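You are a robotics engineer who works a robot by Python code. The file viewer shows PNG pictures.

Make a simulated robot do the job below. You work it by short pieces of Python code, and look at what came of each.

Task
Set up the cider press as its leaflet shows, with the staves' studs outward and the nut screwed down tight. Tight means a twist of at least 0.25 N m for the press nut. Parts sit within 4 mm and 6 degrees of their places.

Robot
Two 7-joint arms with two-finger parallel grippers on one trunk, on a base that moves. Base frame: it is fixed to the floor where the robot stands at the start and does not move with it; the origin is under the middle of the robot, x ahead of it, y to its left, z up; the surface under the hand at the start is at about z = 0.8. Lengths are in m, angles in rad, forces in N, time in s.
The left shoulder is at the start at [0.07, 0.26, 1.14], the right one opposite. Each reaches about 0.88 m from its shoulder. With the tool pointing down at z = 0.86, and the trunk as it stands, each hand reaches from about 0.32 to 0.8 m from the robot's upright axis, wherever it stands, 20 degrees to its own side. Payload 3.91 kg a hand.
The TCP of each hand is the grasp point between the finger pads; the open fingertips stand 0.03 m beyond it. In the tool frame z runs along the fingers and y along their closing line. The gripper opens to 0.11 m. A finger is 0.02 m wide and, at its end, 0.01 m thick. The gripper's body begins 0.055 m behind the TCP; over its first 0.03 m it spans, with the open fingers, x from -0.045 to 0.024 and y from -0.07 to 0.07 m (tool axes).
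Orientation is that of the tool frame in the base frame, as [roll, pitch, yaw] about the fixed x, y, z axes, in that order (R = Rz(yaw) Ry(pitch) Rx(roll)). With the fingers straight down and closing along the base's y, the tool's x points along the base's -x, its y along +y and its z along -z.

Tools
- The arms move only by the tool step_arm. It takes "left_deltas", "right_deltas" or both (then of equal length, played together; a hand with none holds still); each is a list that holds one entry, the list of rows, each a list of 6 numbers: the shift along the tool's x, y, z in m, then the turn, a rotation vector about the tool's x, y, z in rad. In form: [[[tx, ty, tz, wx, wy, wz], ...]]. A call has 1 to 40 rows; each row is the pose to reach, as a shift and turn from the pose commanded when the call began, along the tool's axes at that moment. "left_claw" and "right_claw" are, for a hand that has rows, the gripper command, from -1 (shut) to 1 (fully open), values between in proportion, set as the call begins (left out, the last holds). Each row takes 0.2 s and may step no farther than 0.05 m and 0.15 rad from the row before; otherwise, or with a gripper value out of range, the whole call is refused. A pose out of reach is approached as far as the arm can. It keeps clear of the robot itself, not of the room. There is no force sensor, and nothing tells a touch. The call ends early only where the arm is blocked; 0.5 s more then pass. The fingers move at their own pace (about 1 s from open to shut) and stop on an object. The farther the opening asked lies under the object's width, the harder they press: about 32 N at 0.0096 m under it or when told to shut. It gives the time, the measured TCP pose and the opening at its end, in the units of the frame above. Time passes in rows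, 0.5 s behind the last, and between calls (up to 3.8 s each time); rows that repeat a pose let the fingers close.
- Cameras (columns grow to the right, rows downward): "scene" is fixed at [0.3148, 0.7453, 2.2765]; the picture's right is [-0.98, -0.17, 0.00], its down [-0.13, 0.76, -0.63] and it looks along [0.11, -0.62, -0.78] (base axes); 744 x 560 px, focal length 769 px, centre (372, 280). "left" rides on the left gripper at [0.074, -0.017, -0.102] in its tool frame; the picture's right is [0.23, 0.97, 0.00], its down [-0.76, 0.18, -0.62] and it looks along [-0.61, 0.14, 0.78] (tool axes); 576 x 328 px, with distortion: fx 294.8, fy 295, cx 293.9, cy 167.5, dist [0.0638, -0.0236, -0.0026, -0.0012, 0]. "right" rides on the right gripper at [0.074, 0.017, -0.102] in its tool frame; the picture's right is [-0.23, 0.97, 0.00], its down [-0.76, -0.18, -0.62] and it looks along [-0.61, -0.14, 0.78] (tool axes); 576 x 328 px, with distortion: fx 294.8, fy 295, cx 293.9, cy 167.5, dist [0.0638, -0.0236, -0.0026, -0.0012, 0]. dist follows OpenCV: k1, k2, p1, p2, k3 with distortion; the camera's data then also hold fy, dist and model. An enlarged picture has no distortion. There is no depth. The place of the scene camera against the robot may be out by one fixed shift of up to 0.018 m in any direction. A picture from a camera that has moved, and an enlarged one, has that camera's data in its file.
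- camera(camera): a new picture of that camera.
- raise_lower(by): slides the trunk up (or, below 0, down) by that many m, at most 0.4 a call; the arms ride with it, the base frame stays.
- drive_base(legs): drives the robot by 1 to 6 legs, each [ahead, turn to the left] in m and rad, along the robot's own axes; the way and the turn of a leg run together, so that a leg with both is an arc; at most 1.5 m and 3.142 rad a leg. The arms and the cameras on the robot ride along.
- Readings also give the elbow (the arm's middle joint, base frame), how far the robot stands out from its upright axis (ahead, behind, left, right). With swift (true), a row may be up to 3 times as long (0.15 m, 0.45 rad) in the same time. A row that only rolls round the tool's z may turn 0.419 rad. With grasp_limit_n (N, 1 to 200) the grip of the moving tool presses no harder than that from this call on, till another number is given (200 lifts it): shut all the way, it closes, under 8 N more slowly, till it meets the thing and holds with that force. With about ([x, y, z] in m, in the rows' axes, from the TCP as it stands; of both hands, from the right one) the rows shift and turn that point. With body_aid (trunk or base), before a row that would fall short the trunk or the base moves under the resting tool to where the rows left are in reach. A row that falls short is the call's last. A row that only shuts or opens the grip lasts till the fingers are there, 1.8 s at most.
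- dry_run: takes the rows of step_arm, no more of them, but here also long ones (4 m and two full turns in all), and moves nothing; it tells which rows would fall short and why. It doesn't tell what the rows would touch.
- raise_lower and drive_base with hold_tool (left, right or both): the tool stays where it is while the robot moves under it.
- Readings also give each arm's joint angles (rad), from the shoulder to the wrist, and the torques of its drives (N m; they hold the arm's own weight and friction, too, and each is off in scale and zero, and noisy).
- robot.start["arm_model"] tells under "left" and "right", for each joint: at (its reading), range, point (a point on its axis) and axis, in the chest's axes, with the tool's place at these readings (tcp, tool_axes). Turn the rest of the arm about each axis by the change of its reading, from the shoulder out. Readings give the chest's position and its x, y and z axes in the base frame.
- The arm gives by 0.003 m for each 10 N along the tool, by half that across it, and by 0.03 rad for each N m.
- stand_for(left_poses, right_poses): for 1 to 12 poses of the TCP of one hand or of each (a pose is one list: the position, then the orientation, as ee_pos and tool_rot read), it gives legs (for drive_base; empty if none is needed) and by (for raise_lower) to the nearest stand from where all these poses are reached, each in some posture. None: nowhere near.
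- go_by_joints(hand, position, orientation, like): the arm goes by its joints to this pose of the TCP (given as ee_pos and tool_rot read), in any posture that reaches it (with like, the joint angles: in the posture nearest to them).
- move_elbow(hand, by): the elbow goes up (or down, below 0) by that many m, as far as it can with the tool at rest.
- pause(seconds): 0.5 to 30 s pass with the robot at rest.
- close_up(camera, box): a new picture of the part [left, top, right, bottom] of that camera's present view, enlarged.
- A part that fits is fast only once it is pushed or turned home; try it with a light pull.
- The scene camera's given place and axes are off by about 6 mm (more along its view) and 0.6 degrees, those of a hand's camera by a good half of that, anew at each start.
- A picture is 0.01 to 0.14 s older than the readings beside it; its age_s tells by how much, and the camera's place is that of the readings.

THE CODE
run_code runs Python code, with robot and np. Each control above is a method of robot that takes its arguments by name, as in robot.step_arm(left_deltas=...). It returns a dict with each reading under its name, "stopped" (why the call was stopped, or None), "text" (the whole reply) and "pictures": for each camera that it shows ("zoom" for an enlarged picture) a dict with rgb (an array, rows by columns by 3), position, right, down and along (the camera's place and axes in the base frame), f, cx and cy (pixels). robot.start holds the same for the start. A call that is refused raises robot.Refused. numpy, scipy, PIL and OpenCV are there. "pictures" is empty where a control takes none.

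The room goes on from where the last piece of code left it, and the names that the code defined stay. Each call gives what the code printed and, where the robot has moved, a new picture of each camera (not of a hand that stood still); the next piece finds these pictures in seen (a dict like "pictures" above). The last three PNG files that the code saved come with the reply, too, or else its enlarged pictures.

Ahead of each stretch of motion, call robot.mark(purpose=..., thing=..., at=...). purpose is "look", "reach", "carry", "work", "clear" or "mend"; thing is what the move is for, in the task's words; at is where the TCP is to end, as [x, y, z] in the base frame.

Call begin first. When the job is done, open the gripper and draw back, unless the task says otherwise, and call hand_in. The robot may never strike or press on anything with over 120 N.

Request:
begin()

```text
The code runs in /workdir/runs/start0.
clock: 0.0
left_ee_pos: [0.386, -0.0194, 1.2161]
left_tool_rot: [3.141, -0.001, 3.14]
left_width: 0.1096
left_joint angles: [2.789, -0.061, -2.093, 1.686, -0.691, 1.133, -2.758]
left_joint torques: [9.89, 8.09, 4.35, -6.26, 0.12, -0.07, 0.03]
left_elbow: [0.2145, 0.212, 1.4895]
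right_ee_pos: [0.3955, -0.485, 1.1794]
right_tool_rot: [-3.141, 0.001, 3.14]
right_width: 0.1103
right_joint angles: [-0.134, 2.454, 0.258, 1.799, -1.353, 0.852, 2.084]
right_joint torques: [7.71, 12.55, 5.86, -3.8, 0.04, 0.03, -0.09]
right_elbow: [0.1382, -0.4915, 1.4332]
trunk travel left (down, up): [-0.65, 0.29]
robot x, y, heading: [0.0006, 0.0026, -0.004]
stands out: [0.447, 0.284, 0.323, 0.575]
chest position: [0.0005, 0.0011, 1.1396]
chest axes: [[1.0, 0.0, -0.0001], [0.0, 1.0, 0.0002], [0.0001, -0.0002, 1.0]]
at 0 s; pictures: scene, right, left
```

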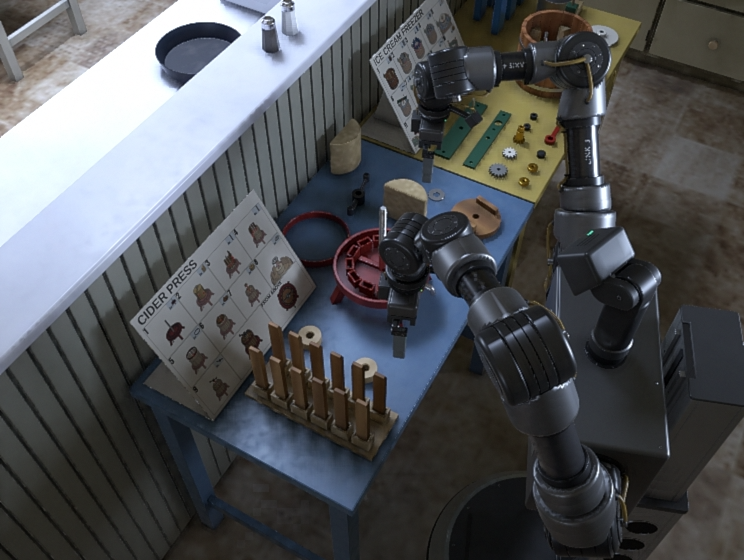

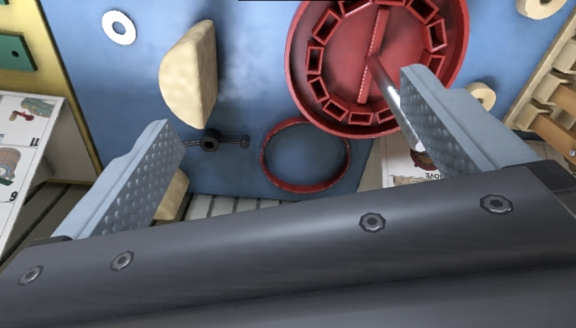

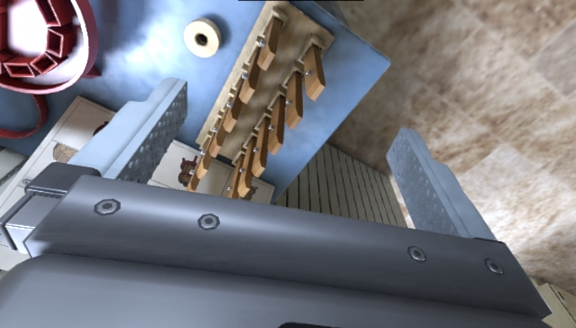

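```python
import numpy as np, cv2
from PIL import Image
print(robot.start.keys())
print(robot.start['arm_model'])
for k,p in robot.start['pictures'].items():
    print(k,{a:b for a,b in p.items() if a!='rgb'})
r=robot.close_up(camera='scene', box=[120,180,330,430])
z=r['pictures']['zoom']; print(z['rgb'].shape,{a:b for a,b in z.items() if a!='rgb'})
Image.fromarray(z['rgb']).save('leaf.png')
r=robot.close_up(camera='scene', box=[270,110,520,330])
Image.fromarray(r['pictures']['zoom']['rgb']).save('parts.png')
r=robot.close_up(camera='scene', box=[230,300,420,470])
Image.fromarray(r['pictures']['zoom']['rgb']).save('rack.png')
```

```text
dict_keys(['stopped', 'text', 'clock', 'left_ee_pos', 'left_tool_rot', 'left_width', 'left_joint angles', 'left_joint torques', 'left_elbow', 'right_ee_pos', 'right_tool_rot', 'right_width', 'right_joint angles', 'right_joint torques', 'right_elbow', 'trunk travel left (down, up)', 'robot x, y, heading', 'stands out', 'chest position', 'chest axes', 'pictures', 'arm_model'])
{'left': {'at': [2.78886, -0.06021, -2.09317, 1.68616, -0.69185, 1.13202, -2.75745], 'range': [[-1.15192, 2.96706], [-0.40143, 2.56563], [-2.56563, 2.56563], [0.03491, 2.51327], [-1.46608, 1.46608], [-2.00713, 2.00713], [-3.00197, 3.00197]], 'point': [[0.0699, 0.188, 0.0], [0.0699, 0.2604, 0.0], [0.109, 0.2536, 0.1064], [0.2143, 0.2109, 0.3477], [0.3211, 0.0081, 0.2997], [0.3861, -0.0182, 0.2668], [0.3861, -0.0182, 0.2118]], 'axis': [[0.0, -1.0, 0.0002], [-0.9385, 0.0001, 0.3453], [-0.3447, 0.06, -0.9368], [0.8237, 0.498, -0.2712], [-0.3942, 0.1592, -0.9051], [0.3744, 0.9273, 0.0], [0.0002, -0.0001, 1.0]], 'slides': [False, False, False, False, False, False, False], 'tcp': [0.3861, -0.0181, 0.0768], 'tool_axes': [[-1.0, -0.0004, 0.0002], [-0.0004, 1.0, 0.0001], [-0.0002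, 0.0001, -1.0]]}, 'right': {'at': [-0.13491, 2.45323, 0.25866, 1.79891, -1.35193, 0.8519, 2.08322], 'range': [[-1.15192, 2.96706], [-0.40143, 2.56563], [-2.56563, 2.56563], [0.03491, 2.51327], [-1.46608, 1.46608], [-2.00713, 2.00713], [-3.00197, 3.00197]], 'point': [[0.0699, -0.1875, 0.0001], [0.0699, -0.2599, 0.0001], [0.0817, -0.332, 0.087], [0.1395, -0.4941, 0.2907], [0.3656, -0.4339, 0.2809], [0.3942, -0.4848, 0.2299], [0.3942, -0.4848, 0.1749]], 'axis': [[0.0, -1.0, 0.0002], [-0.9909, 0.0, 0.1344], [0.1038, -0.6352, 0.7654], [-0.1709, 0.7467, 0.6428], [0.3226, -0.574, 0.7526], [0.8717, 0.4901, 0.0001], [0.0001, 0.0, -1.0]], 'slides': [False, False, False, False, False, False, False], 'tcp': [0.3942, -0.4848, 0.0399], 'tool_axes': [[-1.0, 0.0003, -0.0001], [0.0003, 1.0, 0.0], [0.0001, 0.0, -1.0]]}}
scene {'position': array([0.3148, 0.7453, 2.2765]), 'right': array([-0.9849, -0.1733,  0.    ]), 'down': array([-0.1344,  0.7641, -0.6309]), 'along': array([ 0.1093, -0.6214, -0.7758]), 'f': 769.3, 'cx': 372.0, 'cy': 280.0, 'age_s': 0.092}
right {'position': array([ 0.321 , -0.4677,  1.281 ]), 'right': array([ 0.227 ,  0.9739, -0.001 ]), 'down': array([ 0.7615, -0.1769,  0.6235]), 'along': array([ 0.6071, -0.1424, -0.7818]), 'f': 294.8, 'cx': 293.9, 'cy': 167.5, 'fy': 295.0, 'dist': array([ 0.0638, -0.0236, -0.0026, -0.0012,  0.    ]), 'model': 'radial', 'age_s': 0.029}
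left {'position': array([ 0.3123, -0.0358,  1.3178]), 'right': array([-2.266e-01,  9.740e-01,  4.000e-04]), 'down': array([0.7621, 0.177 , 0.6227]), 'along': array([ 0.6065,  0.1414, -0.7825]), 'f': 294.8, 'cx': 293.9, 'cy': 167.5, 'fy': 295.0, 'dist': array([ 0.0638, -0.0236, -0.0026, -0.0012,  0.    ]), 'model': 'radial', 'age_s': 0.018}
(560, 744, 3) {'position': array([0.3148, 0.7453, 2.2765]), 'right': array([-0.9849, -0.1733,  0.    ]), 'down': array([-0.1344,  0.7641, -0.6309]), 'along': array([ 0.1093, -0.6214, -0.7758]), 'f': 1723.2, 'cx': 701.3, 'cy': 224.0, 'age_s': 0.092}
at 0 s; pictures: leaf.png, parts.png, rack.png
```

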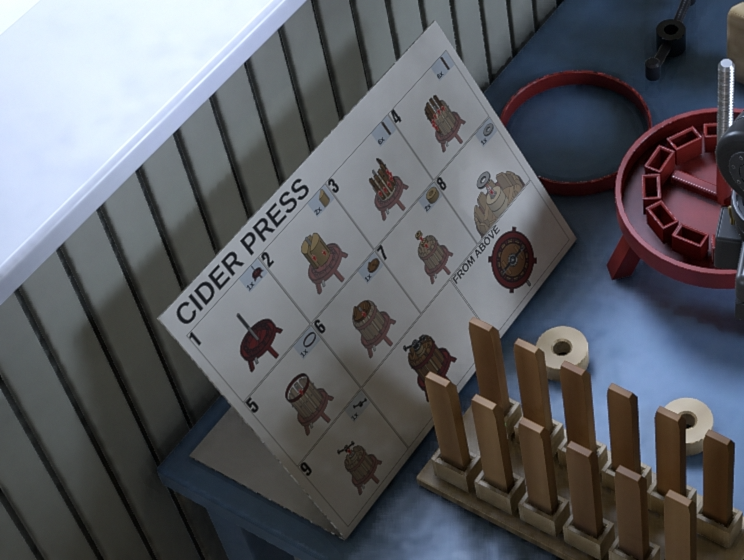

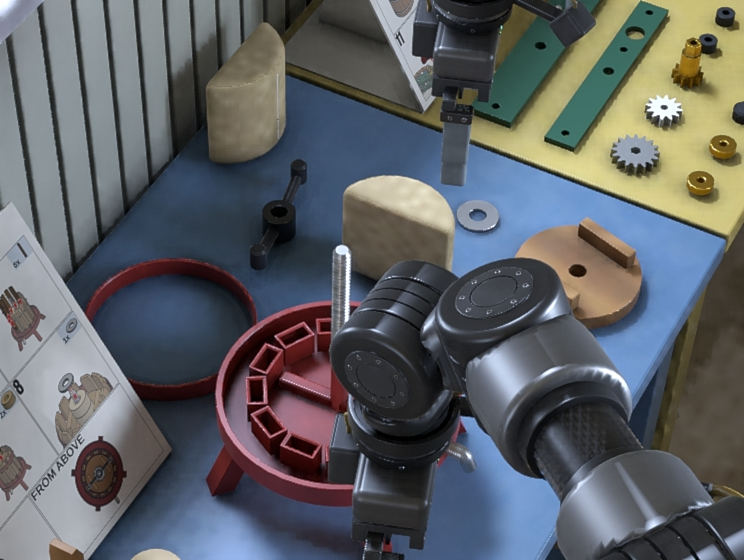

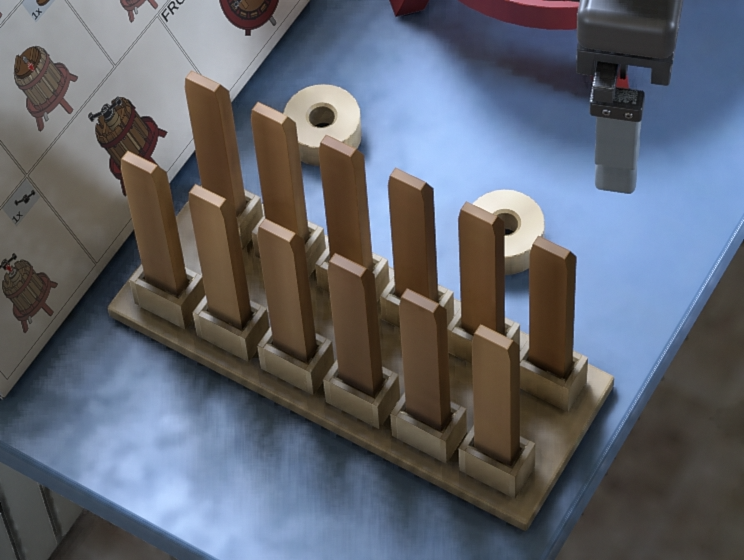

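```python
def zoom(cam,box,name=None):
    z=robot.close_up(camera=cam, box=[float(b) for b in box])['pictures']['zoom']
    if name: Image.fromarray(z['rgb']).save(name)
    return z
def ray(p,u,v):
    if 'dist' in p and p.get('dist') is not None and np.any(p['dist']):
        K=np.array([[p['f'],0,p['cx']],[0,p.get('fy',p['f']),p['cy']],[0,0,1.]])
        x,y=cv2.undistortPoints(np.array([[[u,v]]],float),K,np.array(p['dist'],float))[0,0]
    else:
        x=(u-p['cx'])/p['f']; y=(v-p['cy'])/p.get('fy',p['f'])
    d=np.array(p['along'])+x*np.array(p['right'])+y*np.array(p['down'])
    return d/np.linalg.norm(d)
def onz(p,u,v,z):
    d=ray(p,u,v); o=np.array(p['position']); return o+d*(z-o[2])/d[2]
def proj(p,P):
    P=np.atleast_2d(np.array(P,float))-np.array(p['position'])
    C=np.stack([P@np.array(p['right']),P@np.array(p['down']),P@np.array(p['along'])],1)
    K=np.array([[p['f'],0,p['cx']],[0,p.get('fy',p['f']),p['cy']],[0,0,1.]])
    d=np.array(p['dist'],float) if 'dist' in p else np.zeros(5)
    return cv2.projectPoints(C.reshape(-1,1,3),np.zeros(3),np.zeros(3),K,d)[0].reshape(-1,2)
S0=robot.start['pictures']
# mosaic of 6x zooms
def mosaic(cam,box,k=6,W=744,H=560):
    l,t,r_,b=box
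    w=W/k;h=H/k
    out=np.zeros((int((b-t)*k),int((r_-l)*k),3),np.uint8)
    base=robot.camera(camera=cam)['pictures'][cam]
    y=t
    while y<b:
        x=l
        while x<r_:
            xx=min(x,W-w);yy=min(y,H-h)
            z=zoom(cam,[xx,yy,xx+w,yy+h])
            s=z['f']/base['f']
            # map zoom pixel -> mosaic pixel
            a=k/s
            M=np.array([[a,0,(base['cx']-l)*k-a*z['cx']],[0,a,(base['cy']-t)*k-a*z['cy']]])
            im=cv2.warpAffine(z['rgb'],M,(out.shape[1],out.shape[0]))
            m=cv2.warpAffine(np.ones(z['rgb'].shape[:2],np.uint8)*255,M,(out.shape[1],out.shape[0]))>=255
            out[m]=im[m]
            x+=w-4
        y+=h-4
    cam_=dict(base); cam_['rgb']=out; cam_['f']=base['f']*k; cam_['cx']=(base['cx']-l)*k; cam_['cy']=(base['cy']-t)*k
    return cam_
ML=mosaic('scene',[120,180,330,430])
Image.fromarray(ML['rgb']).save('ml.png')
# corners in leaf.png
s=1723.2/769.3
def conv(u,v): return [((u-701.3)/s+372-120)*6,((v-224)/s+280-180)*6]
src=np.float32([conv(157,319),conv(435,21),conv(577,238),conv(343,540)])
dst=np.float32([[0,0],[1600,0],[1600,1130],[0,1130]])
Hm=cv2.getPerspectiveTransform(src,dst)
fl=cv2.warpPerspective(ML['rgb'],Hm,(1600,1130),flags=cv2.INTER_CUBIC)
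fl=np.clip(fl.astype(float)*1.6,0,255).astype(np.uint8)
Image.fromarray(fl).save('flat.png')
```

```text
at 0 s; pictures: ml.png, flat.png
```

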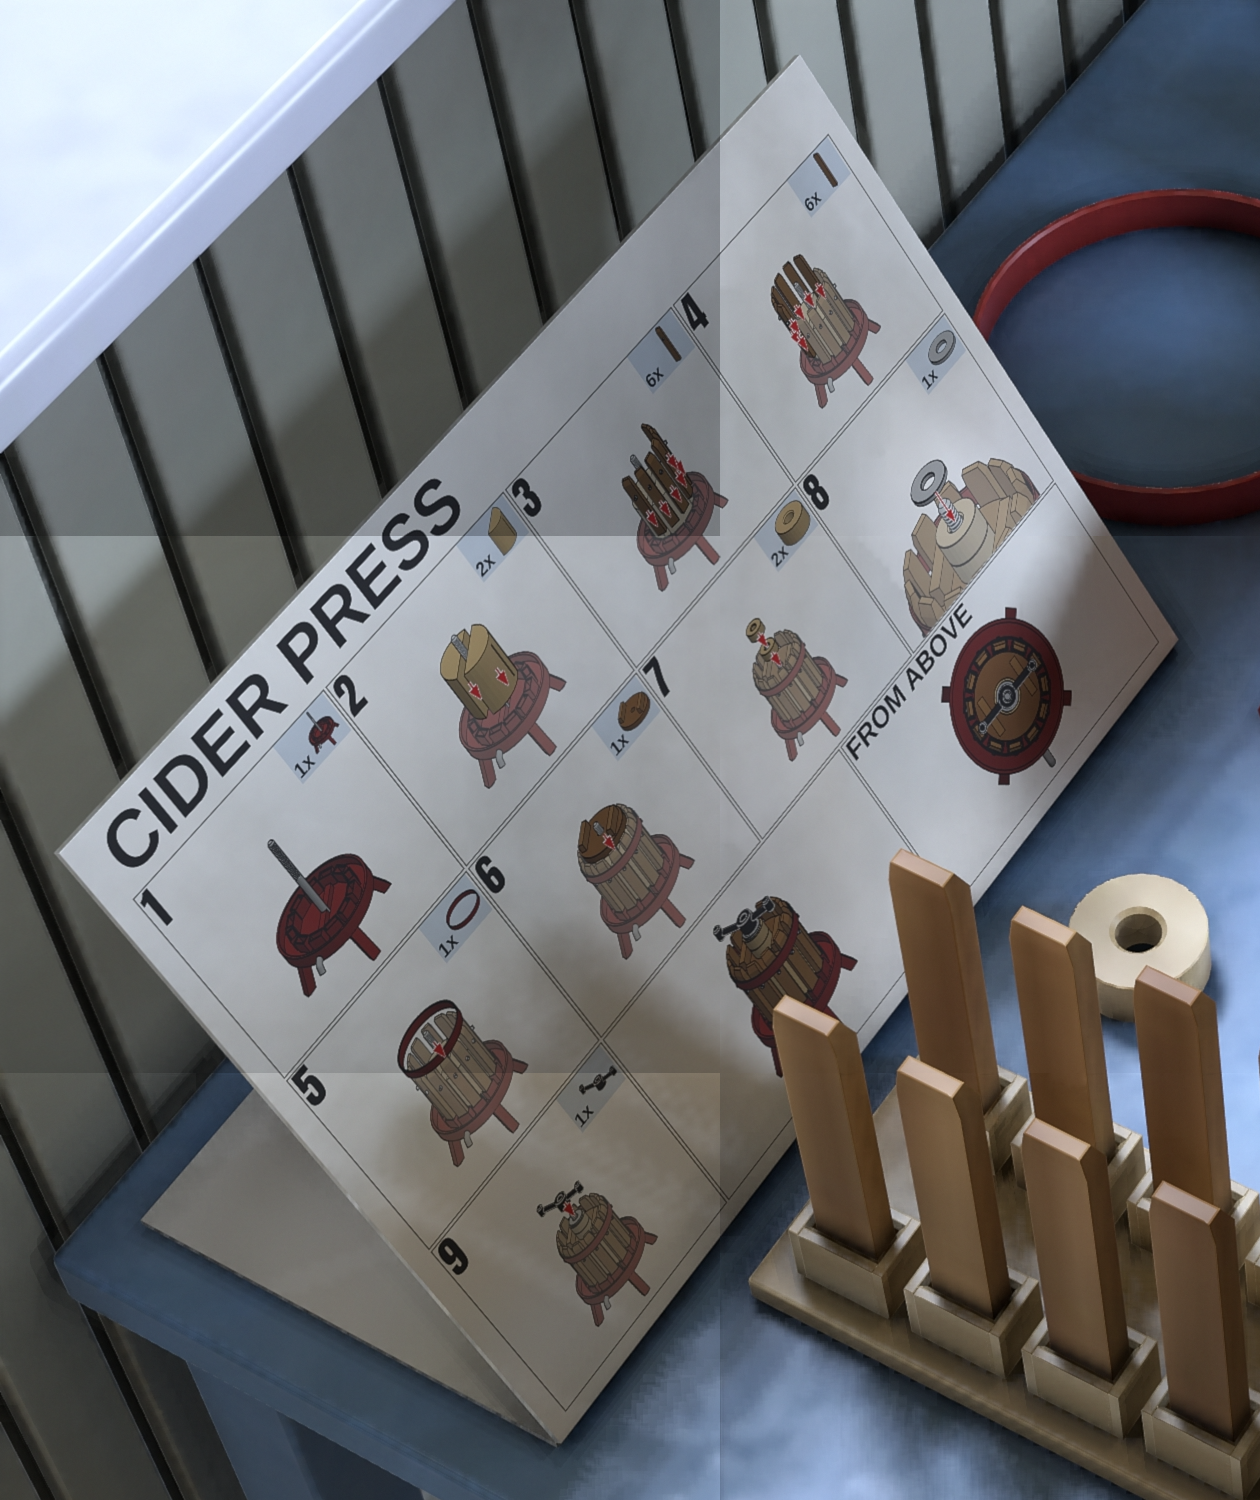

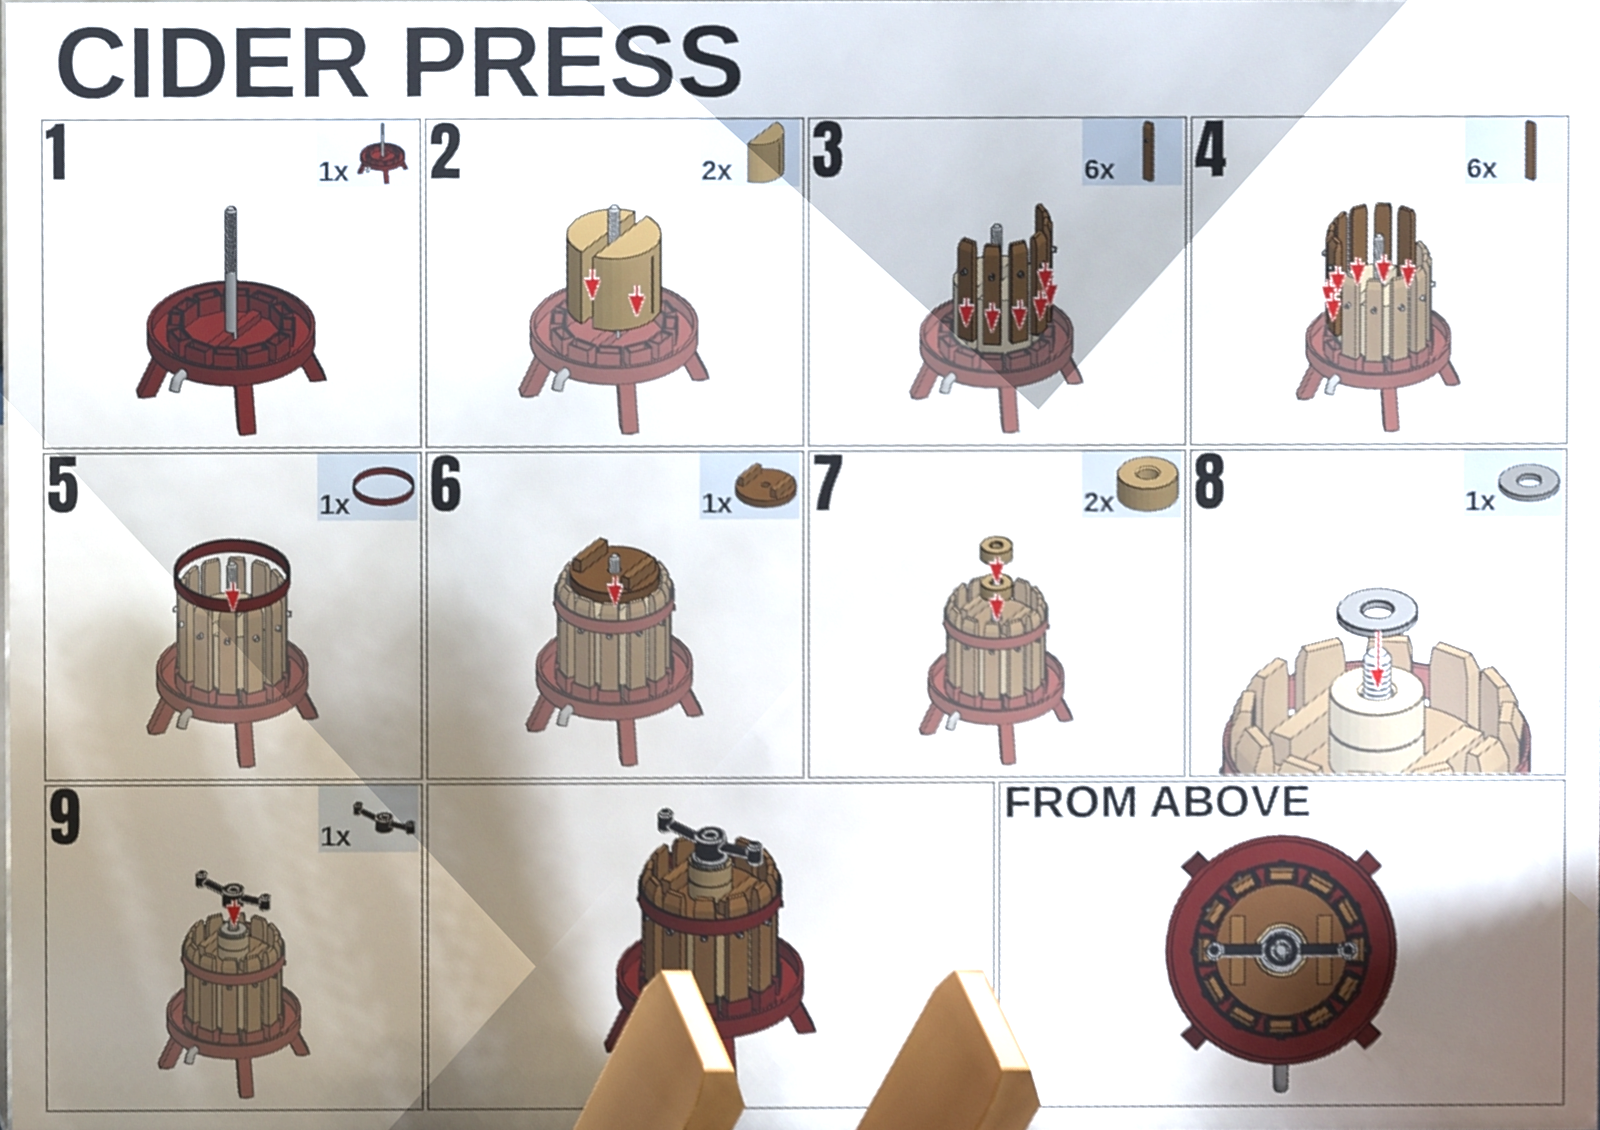

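```python
fl2=cv2.warpPerspective(ML['rgb'],np.diag([2,2,1.])@Hm,(3200,2260),flags=cv2.INTER_CUBIC)
fl2=np.clip(fl2.astype(float)*1.8,0,255).astype(np.uint8)
a=np.concatenate([fl2[300:900,200:720],fl2[300:900,1000:1500],fl2[300:900,1780:2220],fl2[300:900,2560:2960]],1)
b=np.concatenate([fl2[1000:1600,250:700],fl2[1000:1600,1000:1450],fl2[1600:2200,1200:1660],fl2[1620:2220,2310:2810]],1)
Image.fromarray(np.concatenate([a,b],0)).save('det.png')
zoom('right',[250,0,500,200],'r1.png');
zoom('left',[150,0,400,210],'l1.png');
```

```text
at 0 s; pictures: det.png, r1.png, l1.png
```

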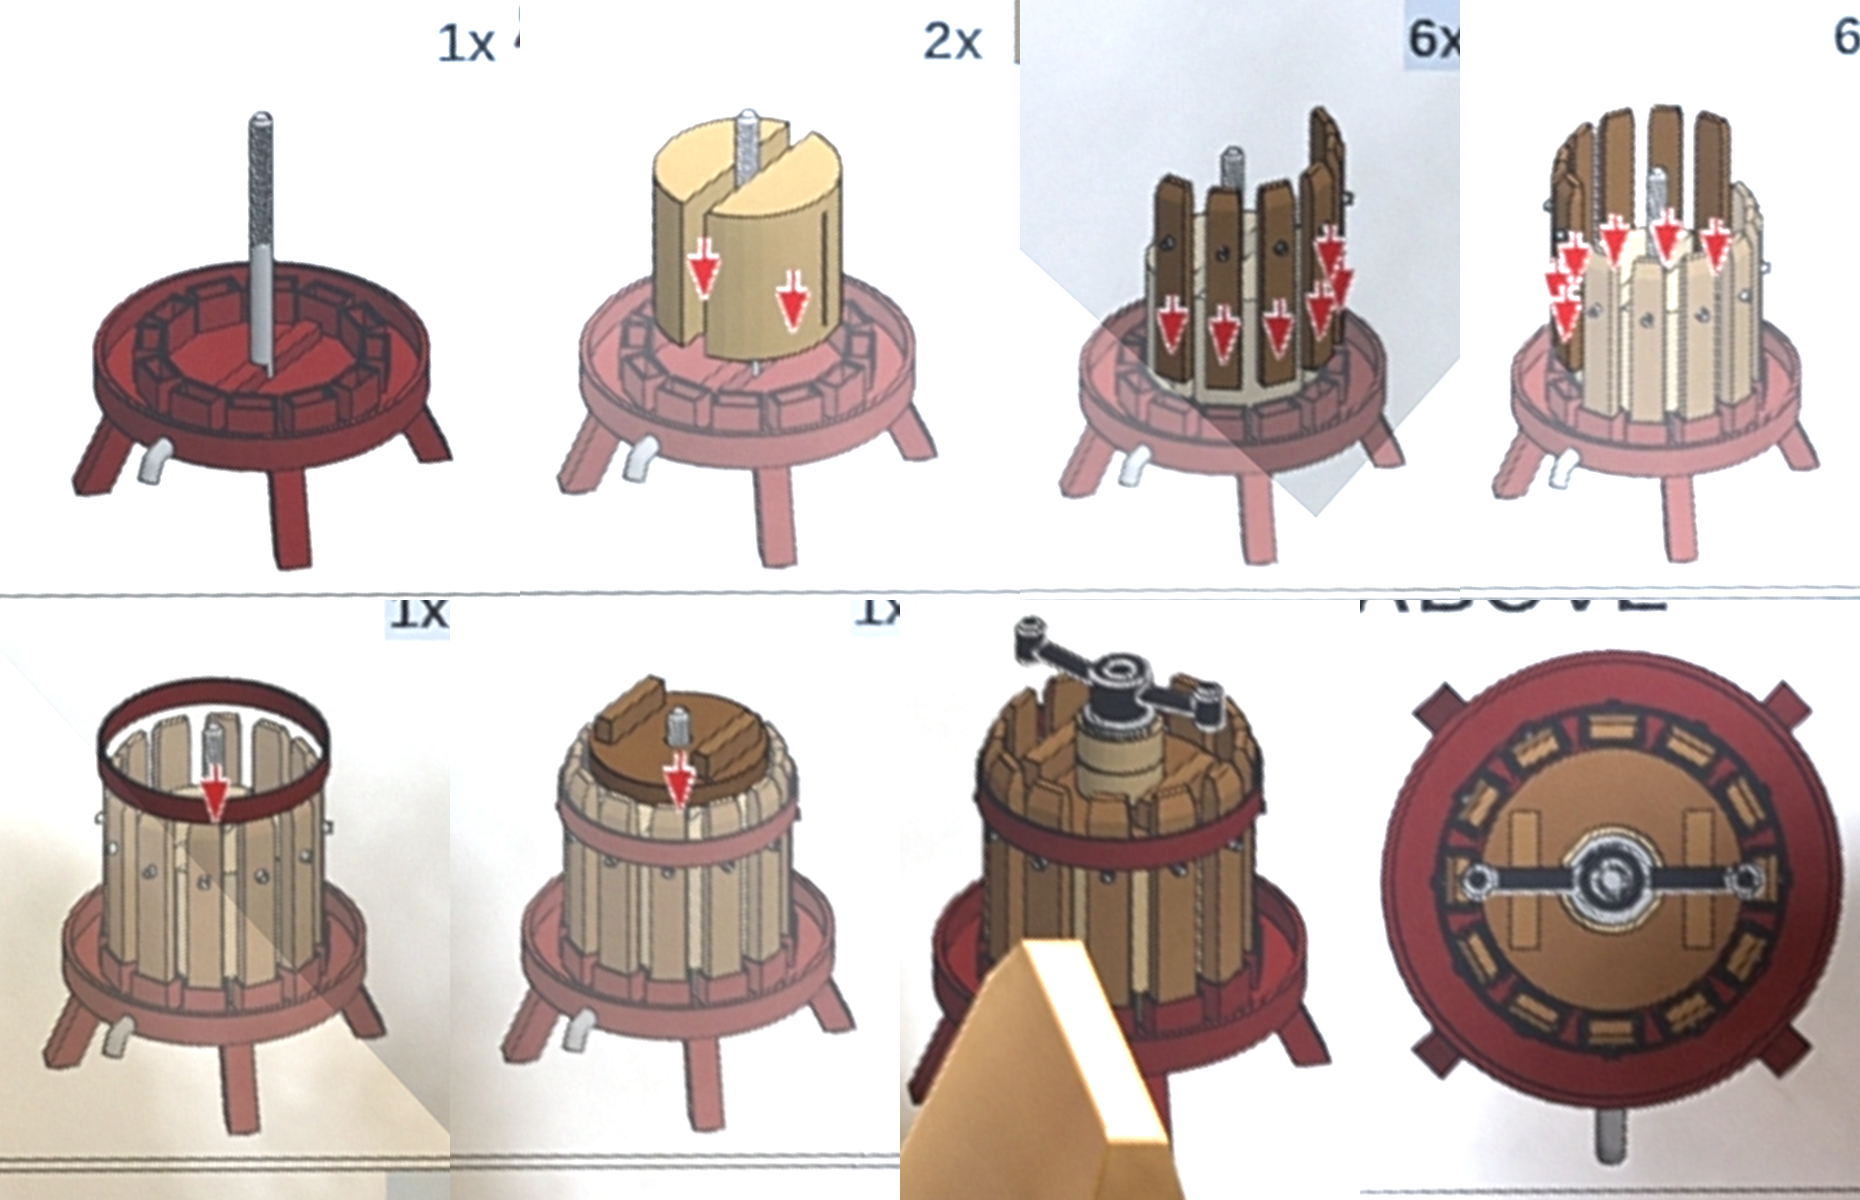

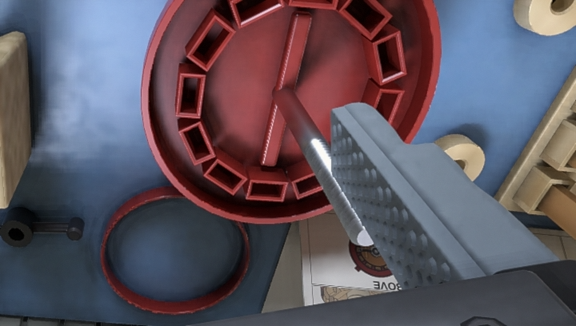

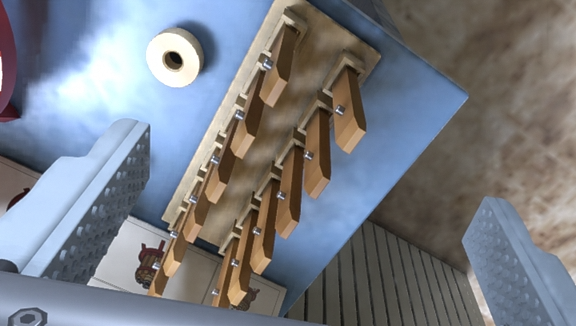

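```python
def mosaic(cam,box=None,k=6):
    base=robot.camera(camera=cam)['pictures'][cam]
    H,W=base['rgb'].shape[:2]
    if box is None: box=[0,0,W,H]
    l,t,r_,b=box
    w=W/k;h=H/k
    out=np.zeros((int((b-t)*k),int((r_-l)*k),3),np.uint8)
    filled=np.zeros(out.shape[:2],bool)
    F=base['f']*k; CX=(base['cx']-l)*k; CY=(base['cy']-t)*k
    y=t
    while y<b:
        x=l
        while x<r_:
            xx=min(x,W-w);yy=min(y,H-h)
            z=zoom(cam,[xx,yy,xx+w,yy+h])
            a=F/z['f']
            M=np.array([[a,0,CX-a*z['cx']],[0,a,CY-a*z['cy']]])
            im=cv2.warpAffine(z['rgb'],M,(out.shape[1],out.shape[0]))
            m=(cv2.warpAffine(np.ones(z['rgb'].shape[:2],np.uint8)*255,M,(out.shape[1],out.shape[0]))>=255)
            ov=m&filled
            if ov.sum()>200:
                g=out[ov].astype(float).mean()/max(1,im[ov].astype(float).mean())
                im=np.clip(im*g,0,255).astype(np.uint8)
            m&=~filled
            out[m]=im[m]; filled|=m
            x+=w-6
        y+=h-6
    c={q:base[q] for q in ('position','right','down','along')}
    c.update(rgb=out,f=F,cx=CX,cy=CY)
    return c
import time
t=time.time()
z=zoom('right',[250,0,346,54.667]); print({a:b for a,b in z.items() if a!='rgb'},z['rgb'].shape)
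z=zoom('scene',[250,100,374,193.333]); print({a:b for a,b in z.items() if a!='rgb'},z['rgb'].shape)
print(time.time()-t)
MS0=mosaic('scene',[230,100,550,480]); print(time.time()-t)
MR0=mosaic('right',[0,0,576,220],k=4); ML0=mosaic('left',[0,0,420,220],k=4); print(time.time()-t)
Image.fromarray(MS0['rgb'][:1400]).save('ms0.png');Image.fromarray(MR0['rgb']).save('mr0.png');Image.fromarray(ML0['rgb']).save('ml0.png')
```

```text
{'position': array([ 0.321 , -0.4677,  1.281 ]), 'right': array([ 0.227 ,  0.9739, -0.001 ]), 'down': array([ 0.7615, -0.1769,  0.6235]), 'along': array([ 0.6071, -0.1424, -0.7818]), 'f': 1789.8, 'cx': 263.1, 'cy': 992.3, 'age_s': 0.029} (326, 576, 3)
{'position': array([0.3148, 0.7453, 2.2765]), 'right': array([-0.9849, -0.1733,  0.    ]), 'down': array([-0.1344,  0.7641, -0.6309]), 'along': array([ 0.1093, -0.6214, -0.7758]), 'f': 4615.8, 'cx': 732.0, 'cy': 1080.1, 'age_s': 0.092} (560, 744, 3)
2.3972864151000977
31.437172174453735
60.41432213783264
at 0 s; pictures: ms0.png, ml0.png
```

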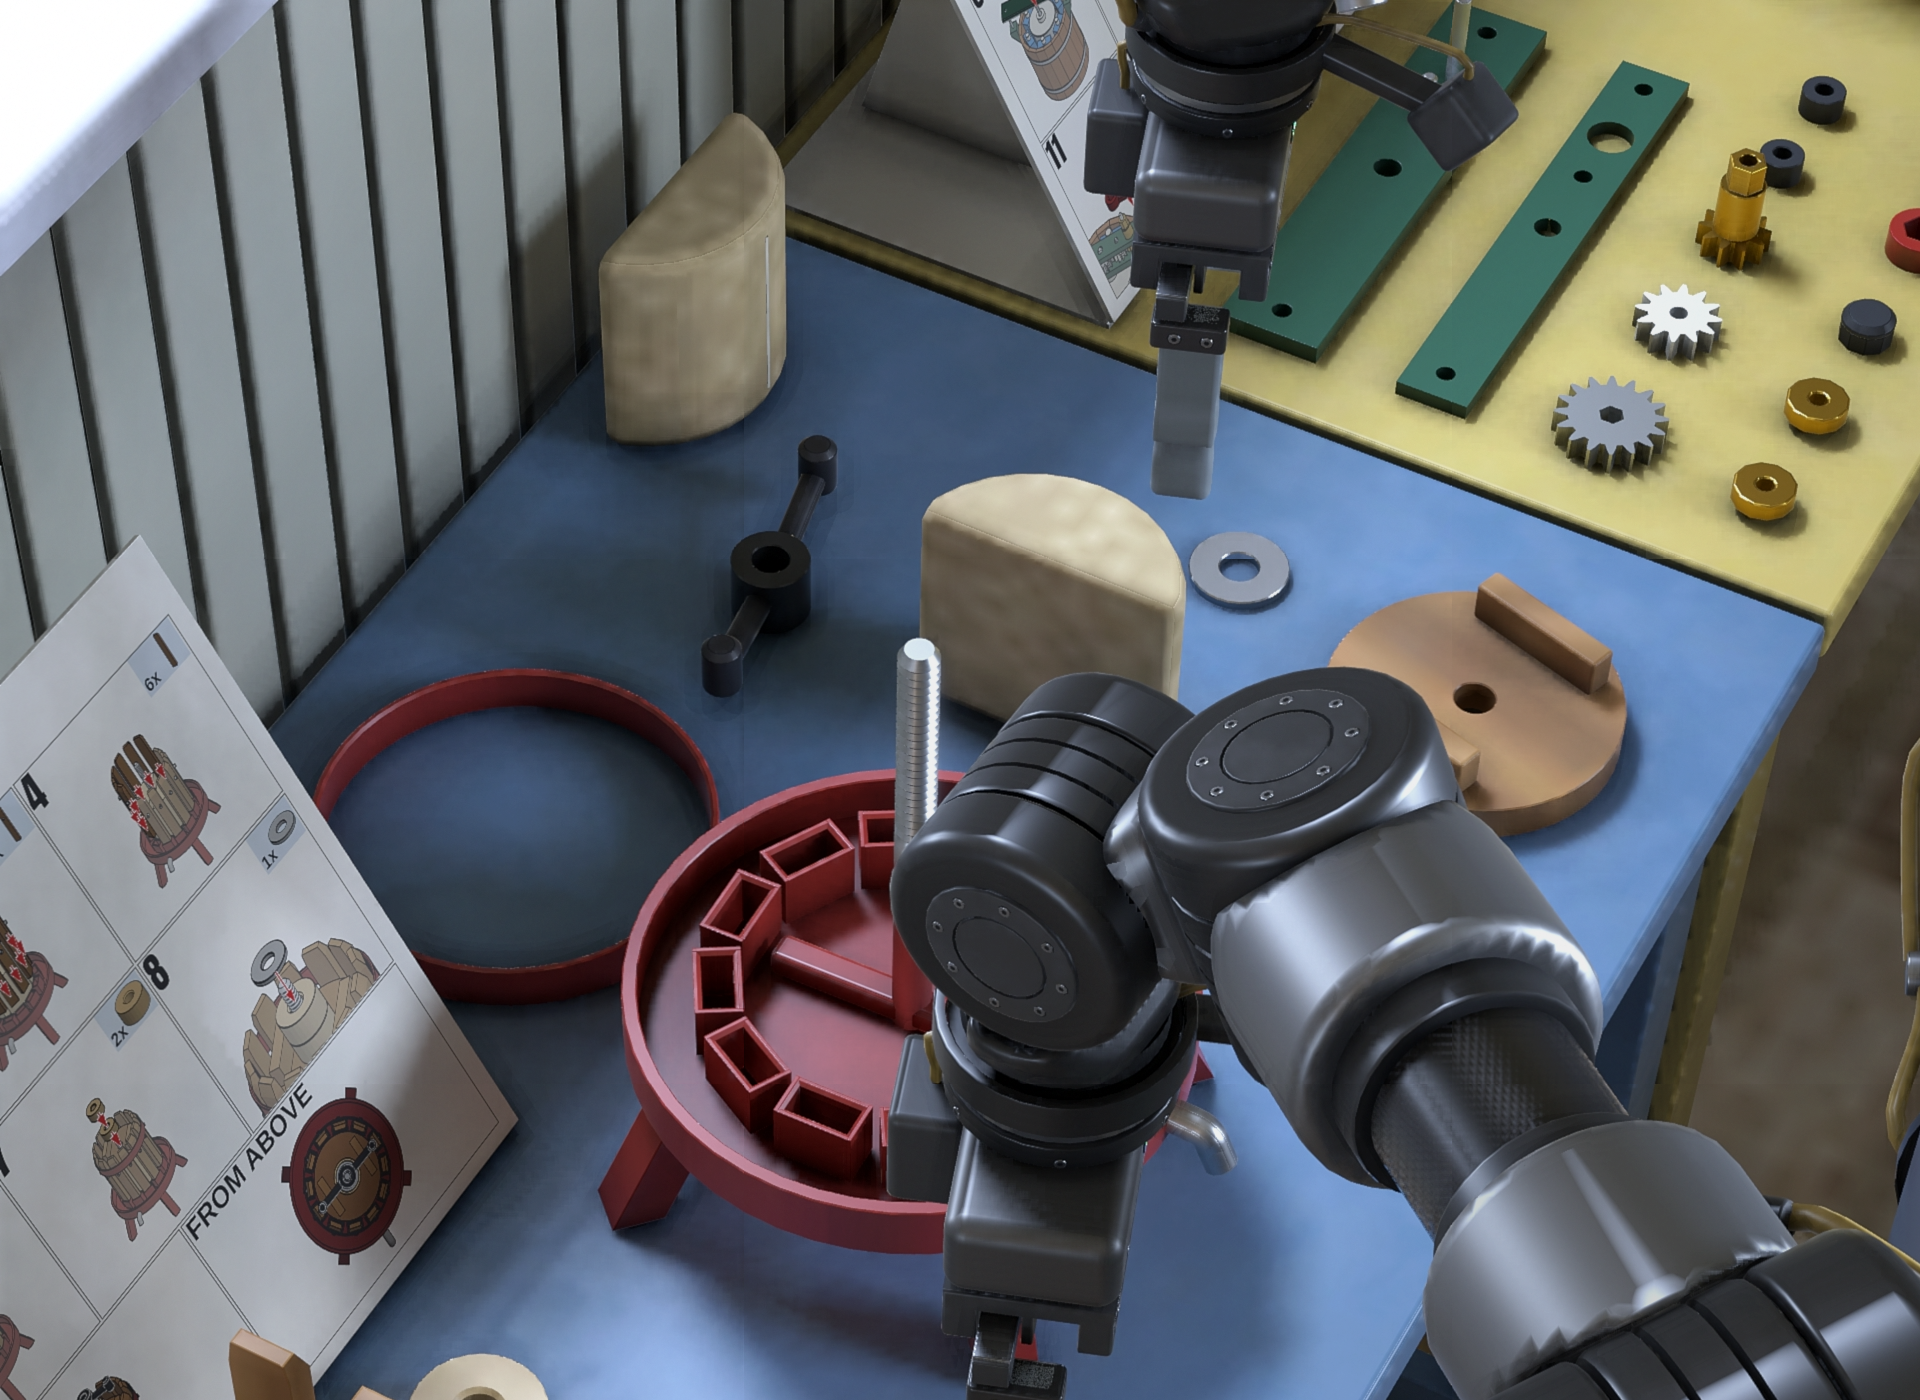

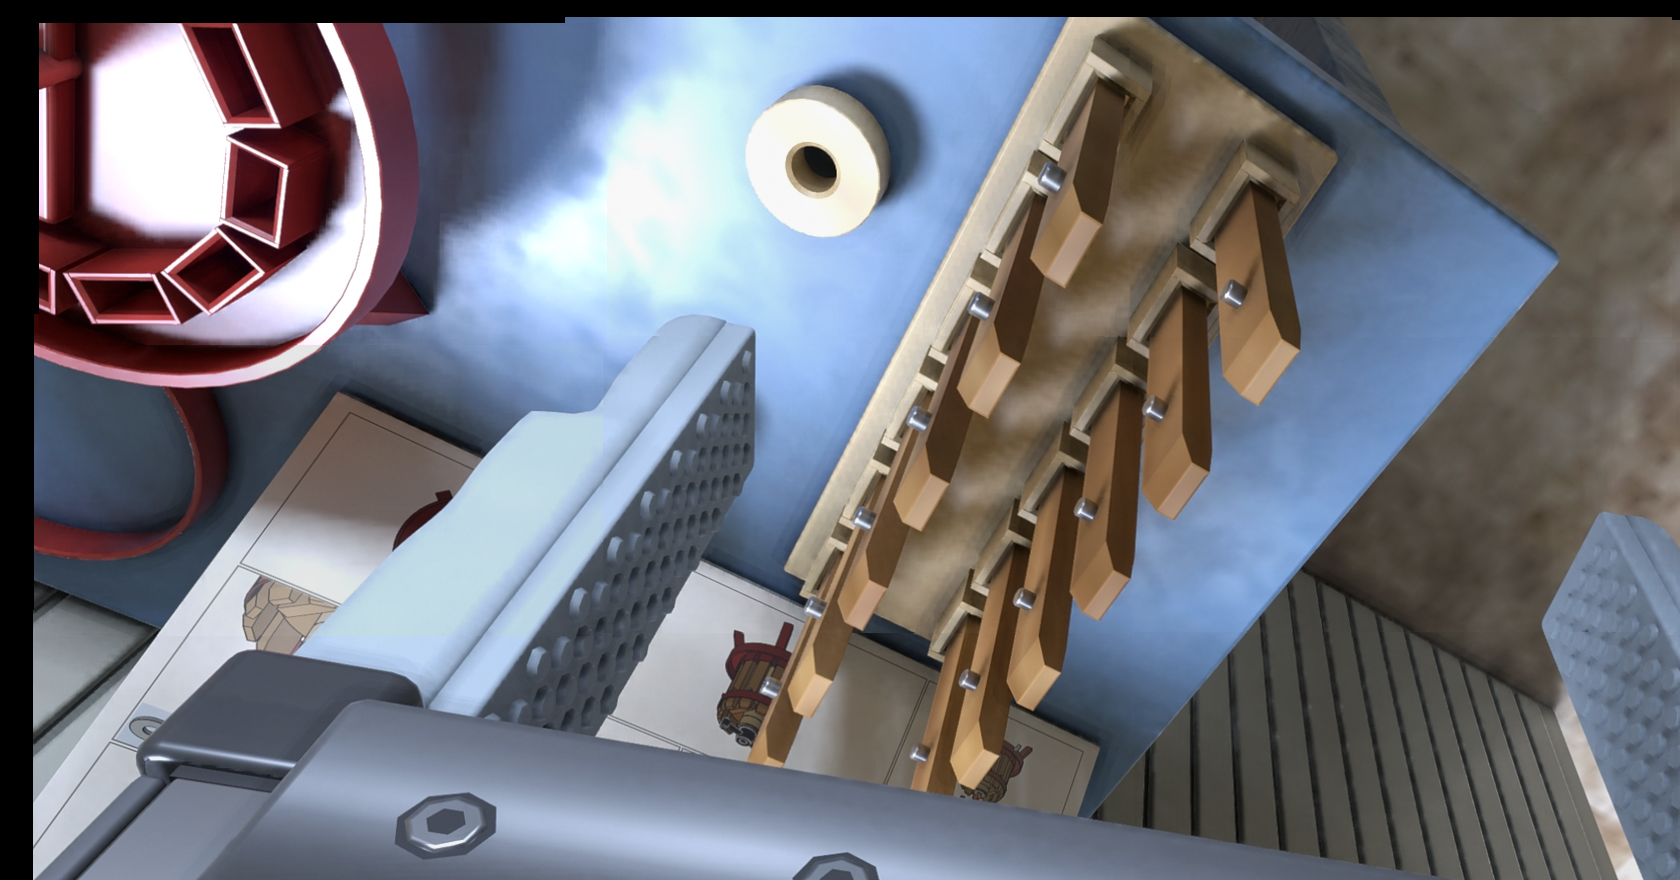

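View /workdir/runs/start0/mr0.png

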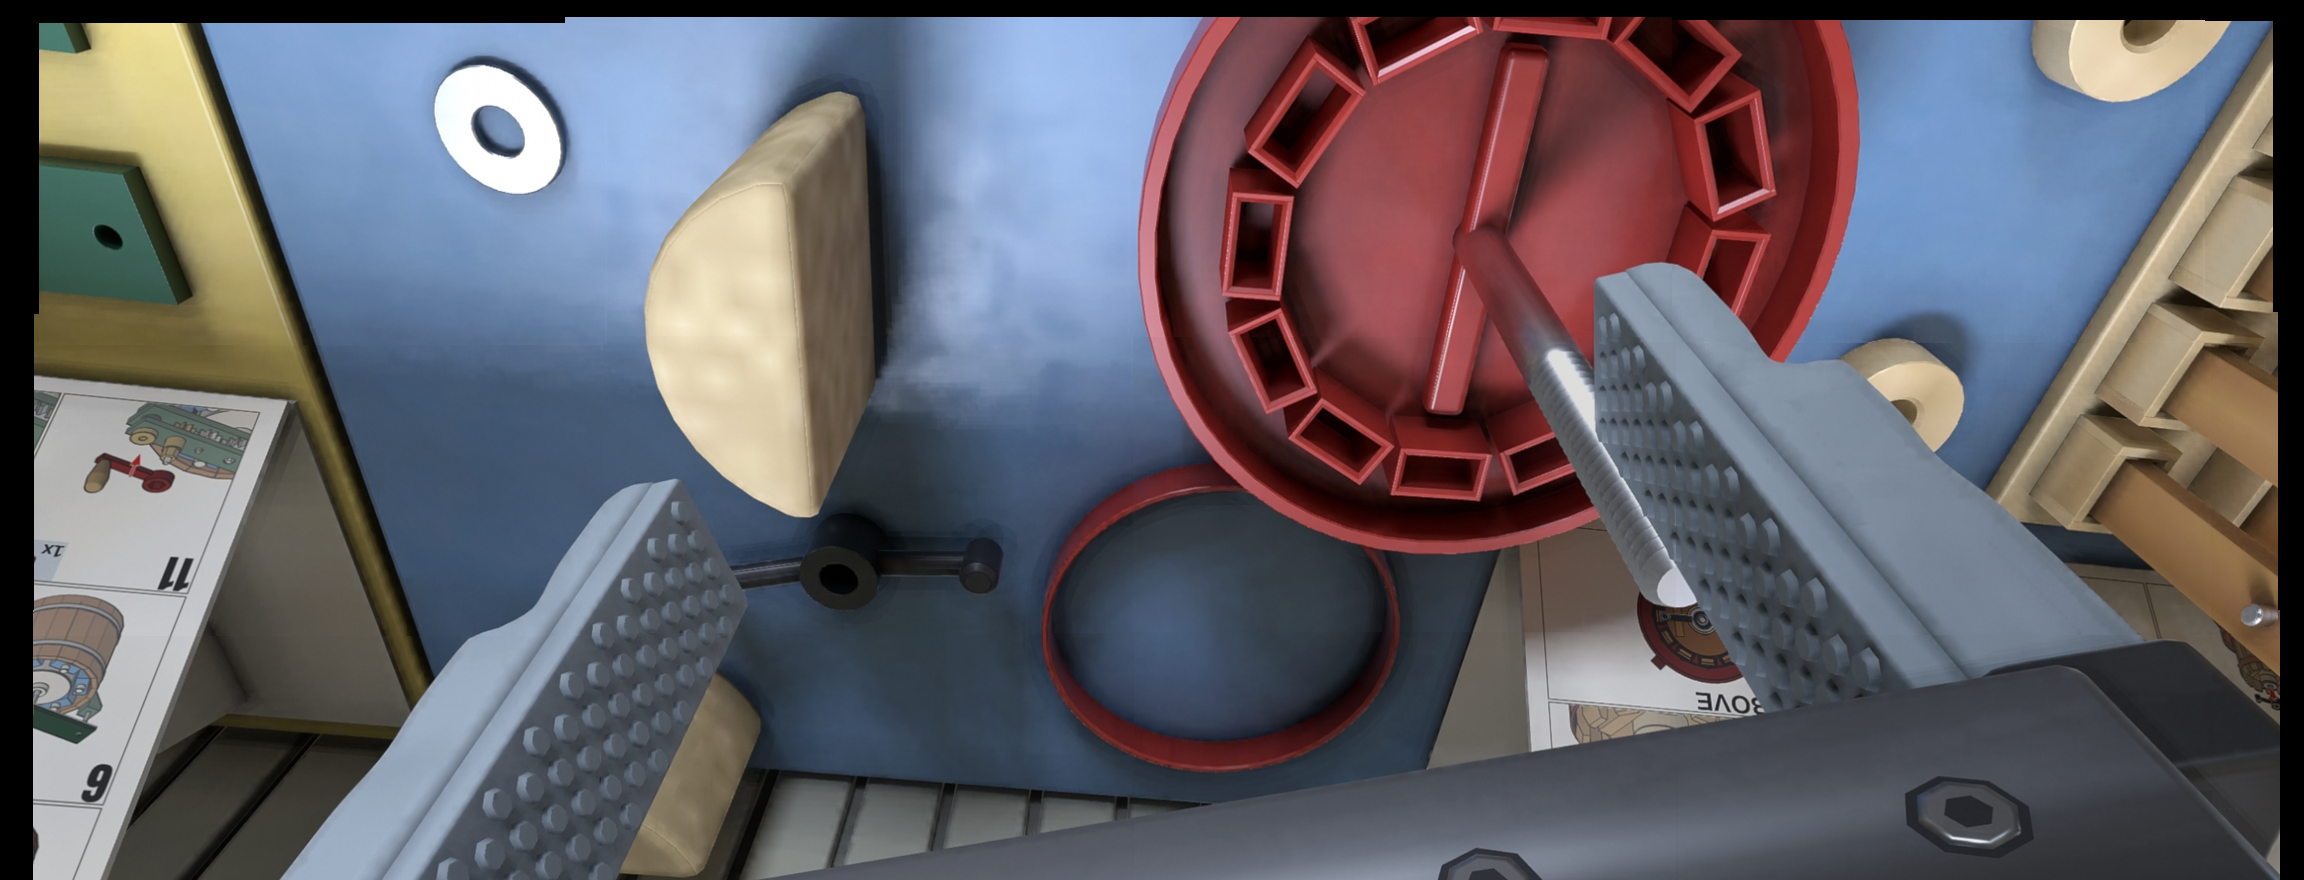

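```python
Image.fromarray(MS0['rgb'][1250:,:1200]).save('ms0b.png')
```

```text
at 0 s; pictures: ms0b.png
```

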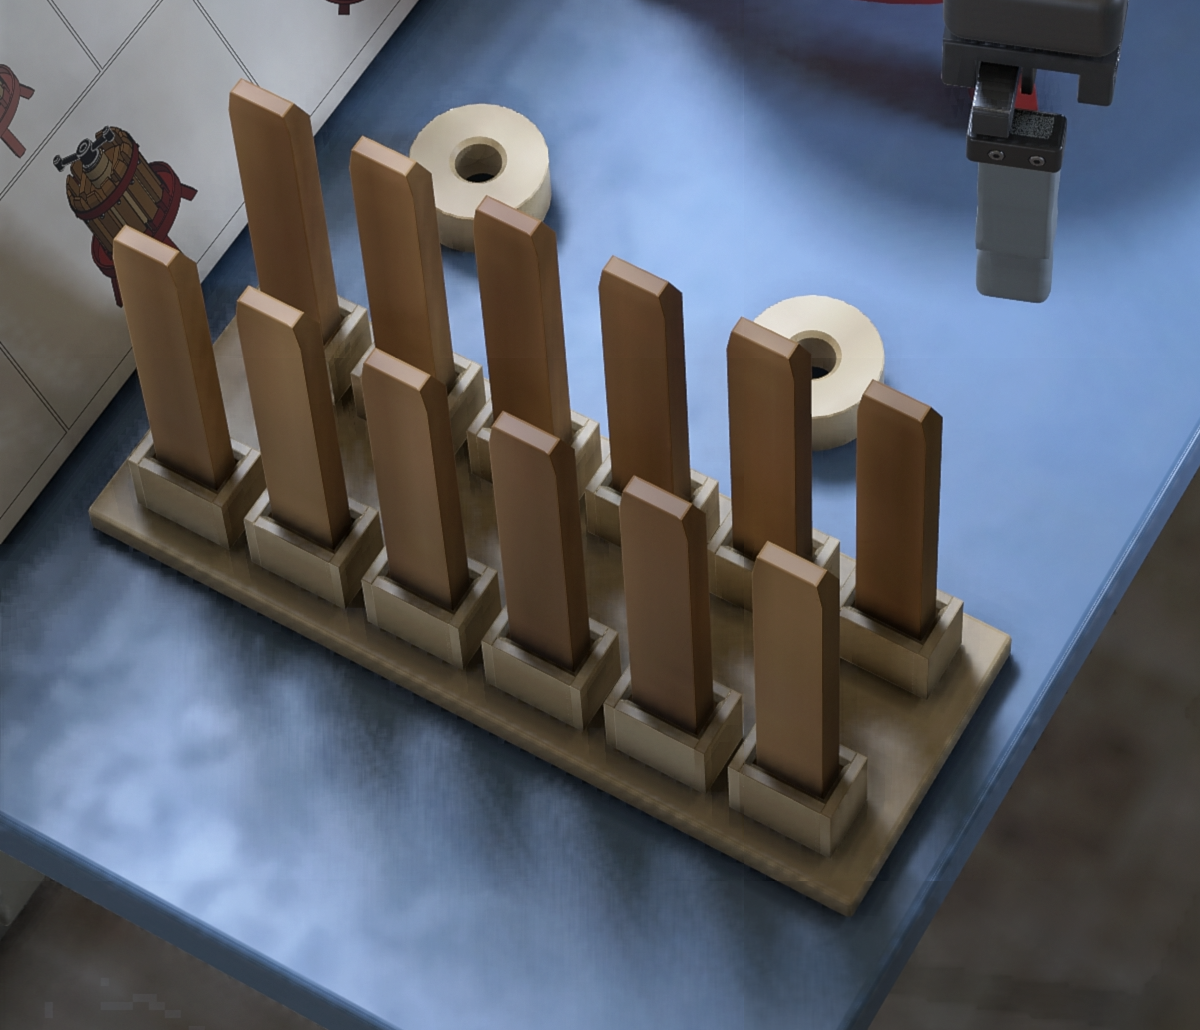

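```python
def tri(*obs):
    A=np.zeros((3,3));b=np.zeros(3);L=[]
    for p,(u,v) in obs:
        d=ray(p,u,v);o=np.array(p['position']);M=np.eye(3)-np.outer(d,d);A+=M;b+=M@o;L.append((o,M))
    X=np.linalg.solve(A,b)
    return X,[round(float(np.linalg.norm(M@(X-o)))*1000,1) for o,M in L]
np.set_printoptions(precision=4,suppress=True,linewidth=150)
pts={'spindle':((MS0,(919,650)),(MR0,(1677,587))),
'washer':((MS0,(1240,567)),(MR0,(498,130))),
'nut':((MS0,(771,559)),(MR0,(838,578))),
'knob':((MS0,(722,646)),(MR0,(979,577))),
'block1':((MS0,(816,1603)),(ML0,(811,168))),
'stF0':((MS0,(897,1652)),(ML0,(1071,250))),
'stF1':((MS0,(765,1589)),(ML0,(996,388))),
'stF2':((MS0,(635,1527)),(ML0,(927,504))),
'stB0':((MS0,(791,1815)),(ML0,(1269,373))),
'stB1':((MS0,(657,1749)),(ML0,(1184,491))),
'stB2':((MS0,(526,1684)),(ML0,(1107,595))),
'tablecorner':((S0['scene'],(357,510)),(ML0,(1556,258))),
'leafcorner':((MS0,(517,1121)),(ML0,(338,393))),
'legtip':((MS0,(612,1229)),(ML0,(429,314))),
'cheeseA1':((MS0,(925,517)),(MR0,(810,515))),
'cheeseA2':((MS0,(1172,610)),(MR0,(783,184))),
'ribend':((MS0,(785,947)),(MR0,(1443,411))),
}
for k,o in pts.items(): print(k,*tri(*o))
```

```text
spindle [ 0.4858 -0.4022  1.0849] [9.0, 9.0]
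washer [ 0.3885 -0.7398  0.8187] [12.1, 12.1]
nut [ 0.6007 -0.7032  0.8171] [10.1, 10.1]
knob [ 0.608  -0.6323  0.8312] [10.9, 10.9]
block1 [ 0.4777 -0.1452  0.8521] [9.4, 9.4]
stF0 [ 0.4324 -0.0411  0.9989] [7.4, 7.4]
stF1 [ 0.479  -0.0571  0.9961] [8.5, 8.5]
stF2 [ 0.5268 -0.0749  0.9909] [9.3, 9.3]
stB0 [0.4558 0.0218 0.9952] [7.2, 7.2]
stB1 [0.5021 0.0059 0.9927] [8.4, 8.4]
stB2 [ 0.5494 -0.0109  0.9897] [8.9, 8.9]
tablecorner [0.4462 0.1587 0.8232] [1.7, 1.7]
leafcorner [ 0.6508 -0.3821  0.795 ] [11.5, 11.5]
legtip [ 0.5979 -0.3298  0.8011] [12.3, 12.3]
cheeseA1 [ 0.525  -0.6624  0.8957] [9.4, 9.4]
cheeseA2 [ 0.4087 -0.6096  0.9156] [11.1, 11.1]
ribend [ 0.5394 -0.4204  0.8911] [9.3, 9.3]
at 0 s; pictures: none, as the robot has not moved
```

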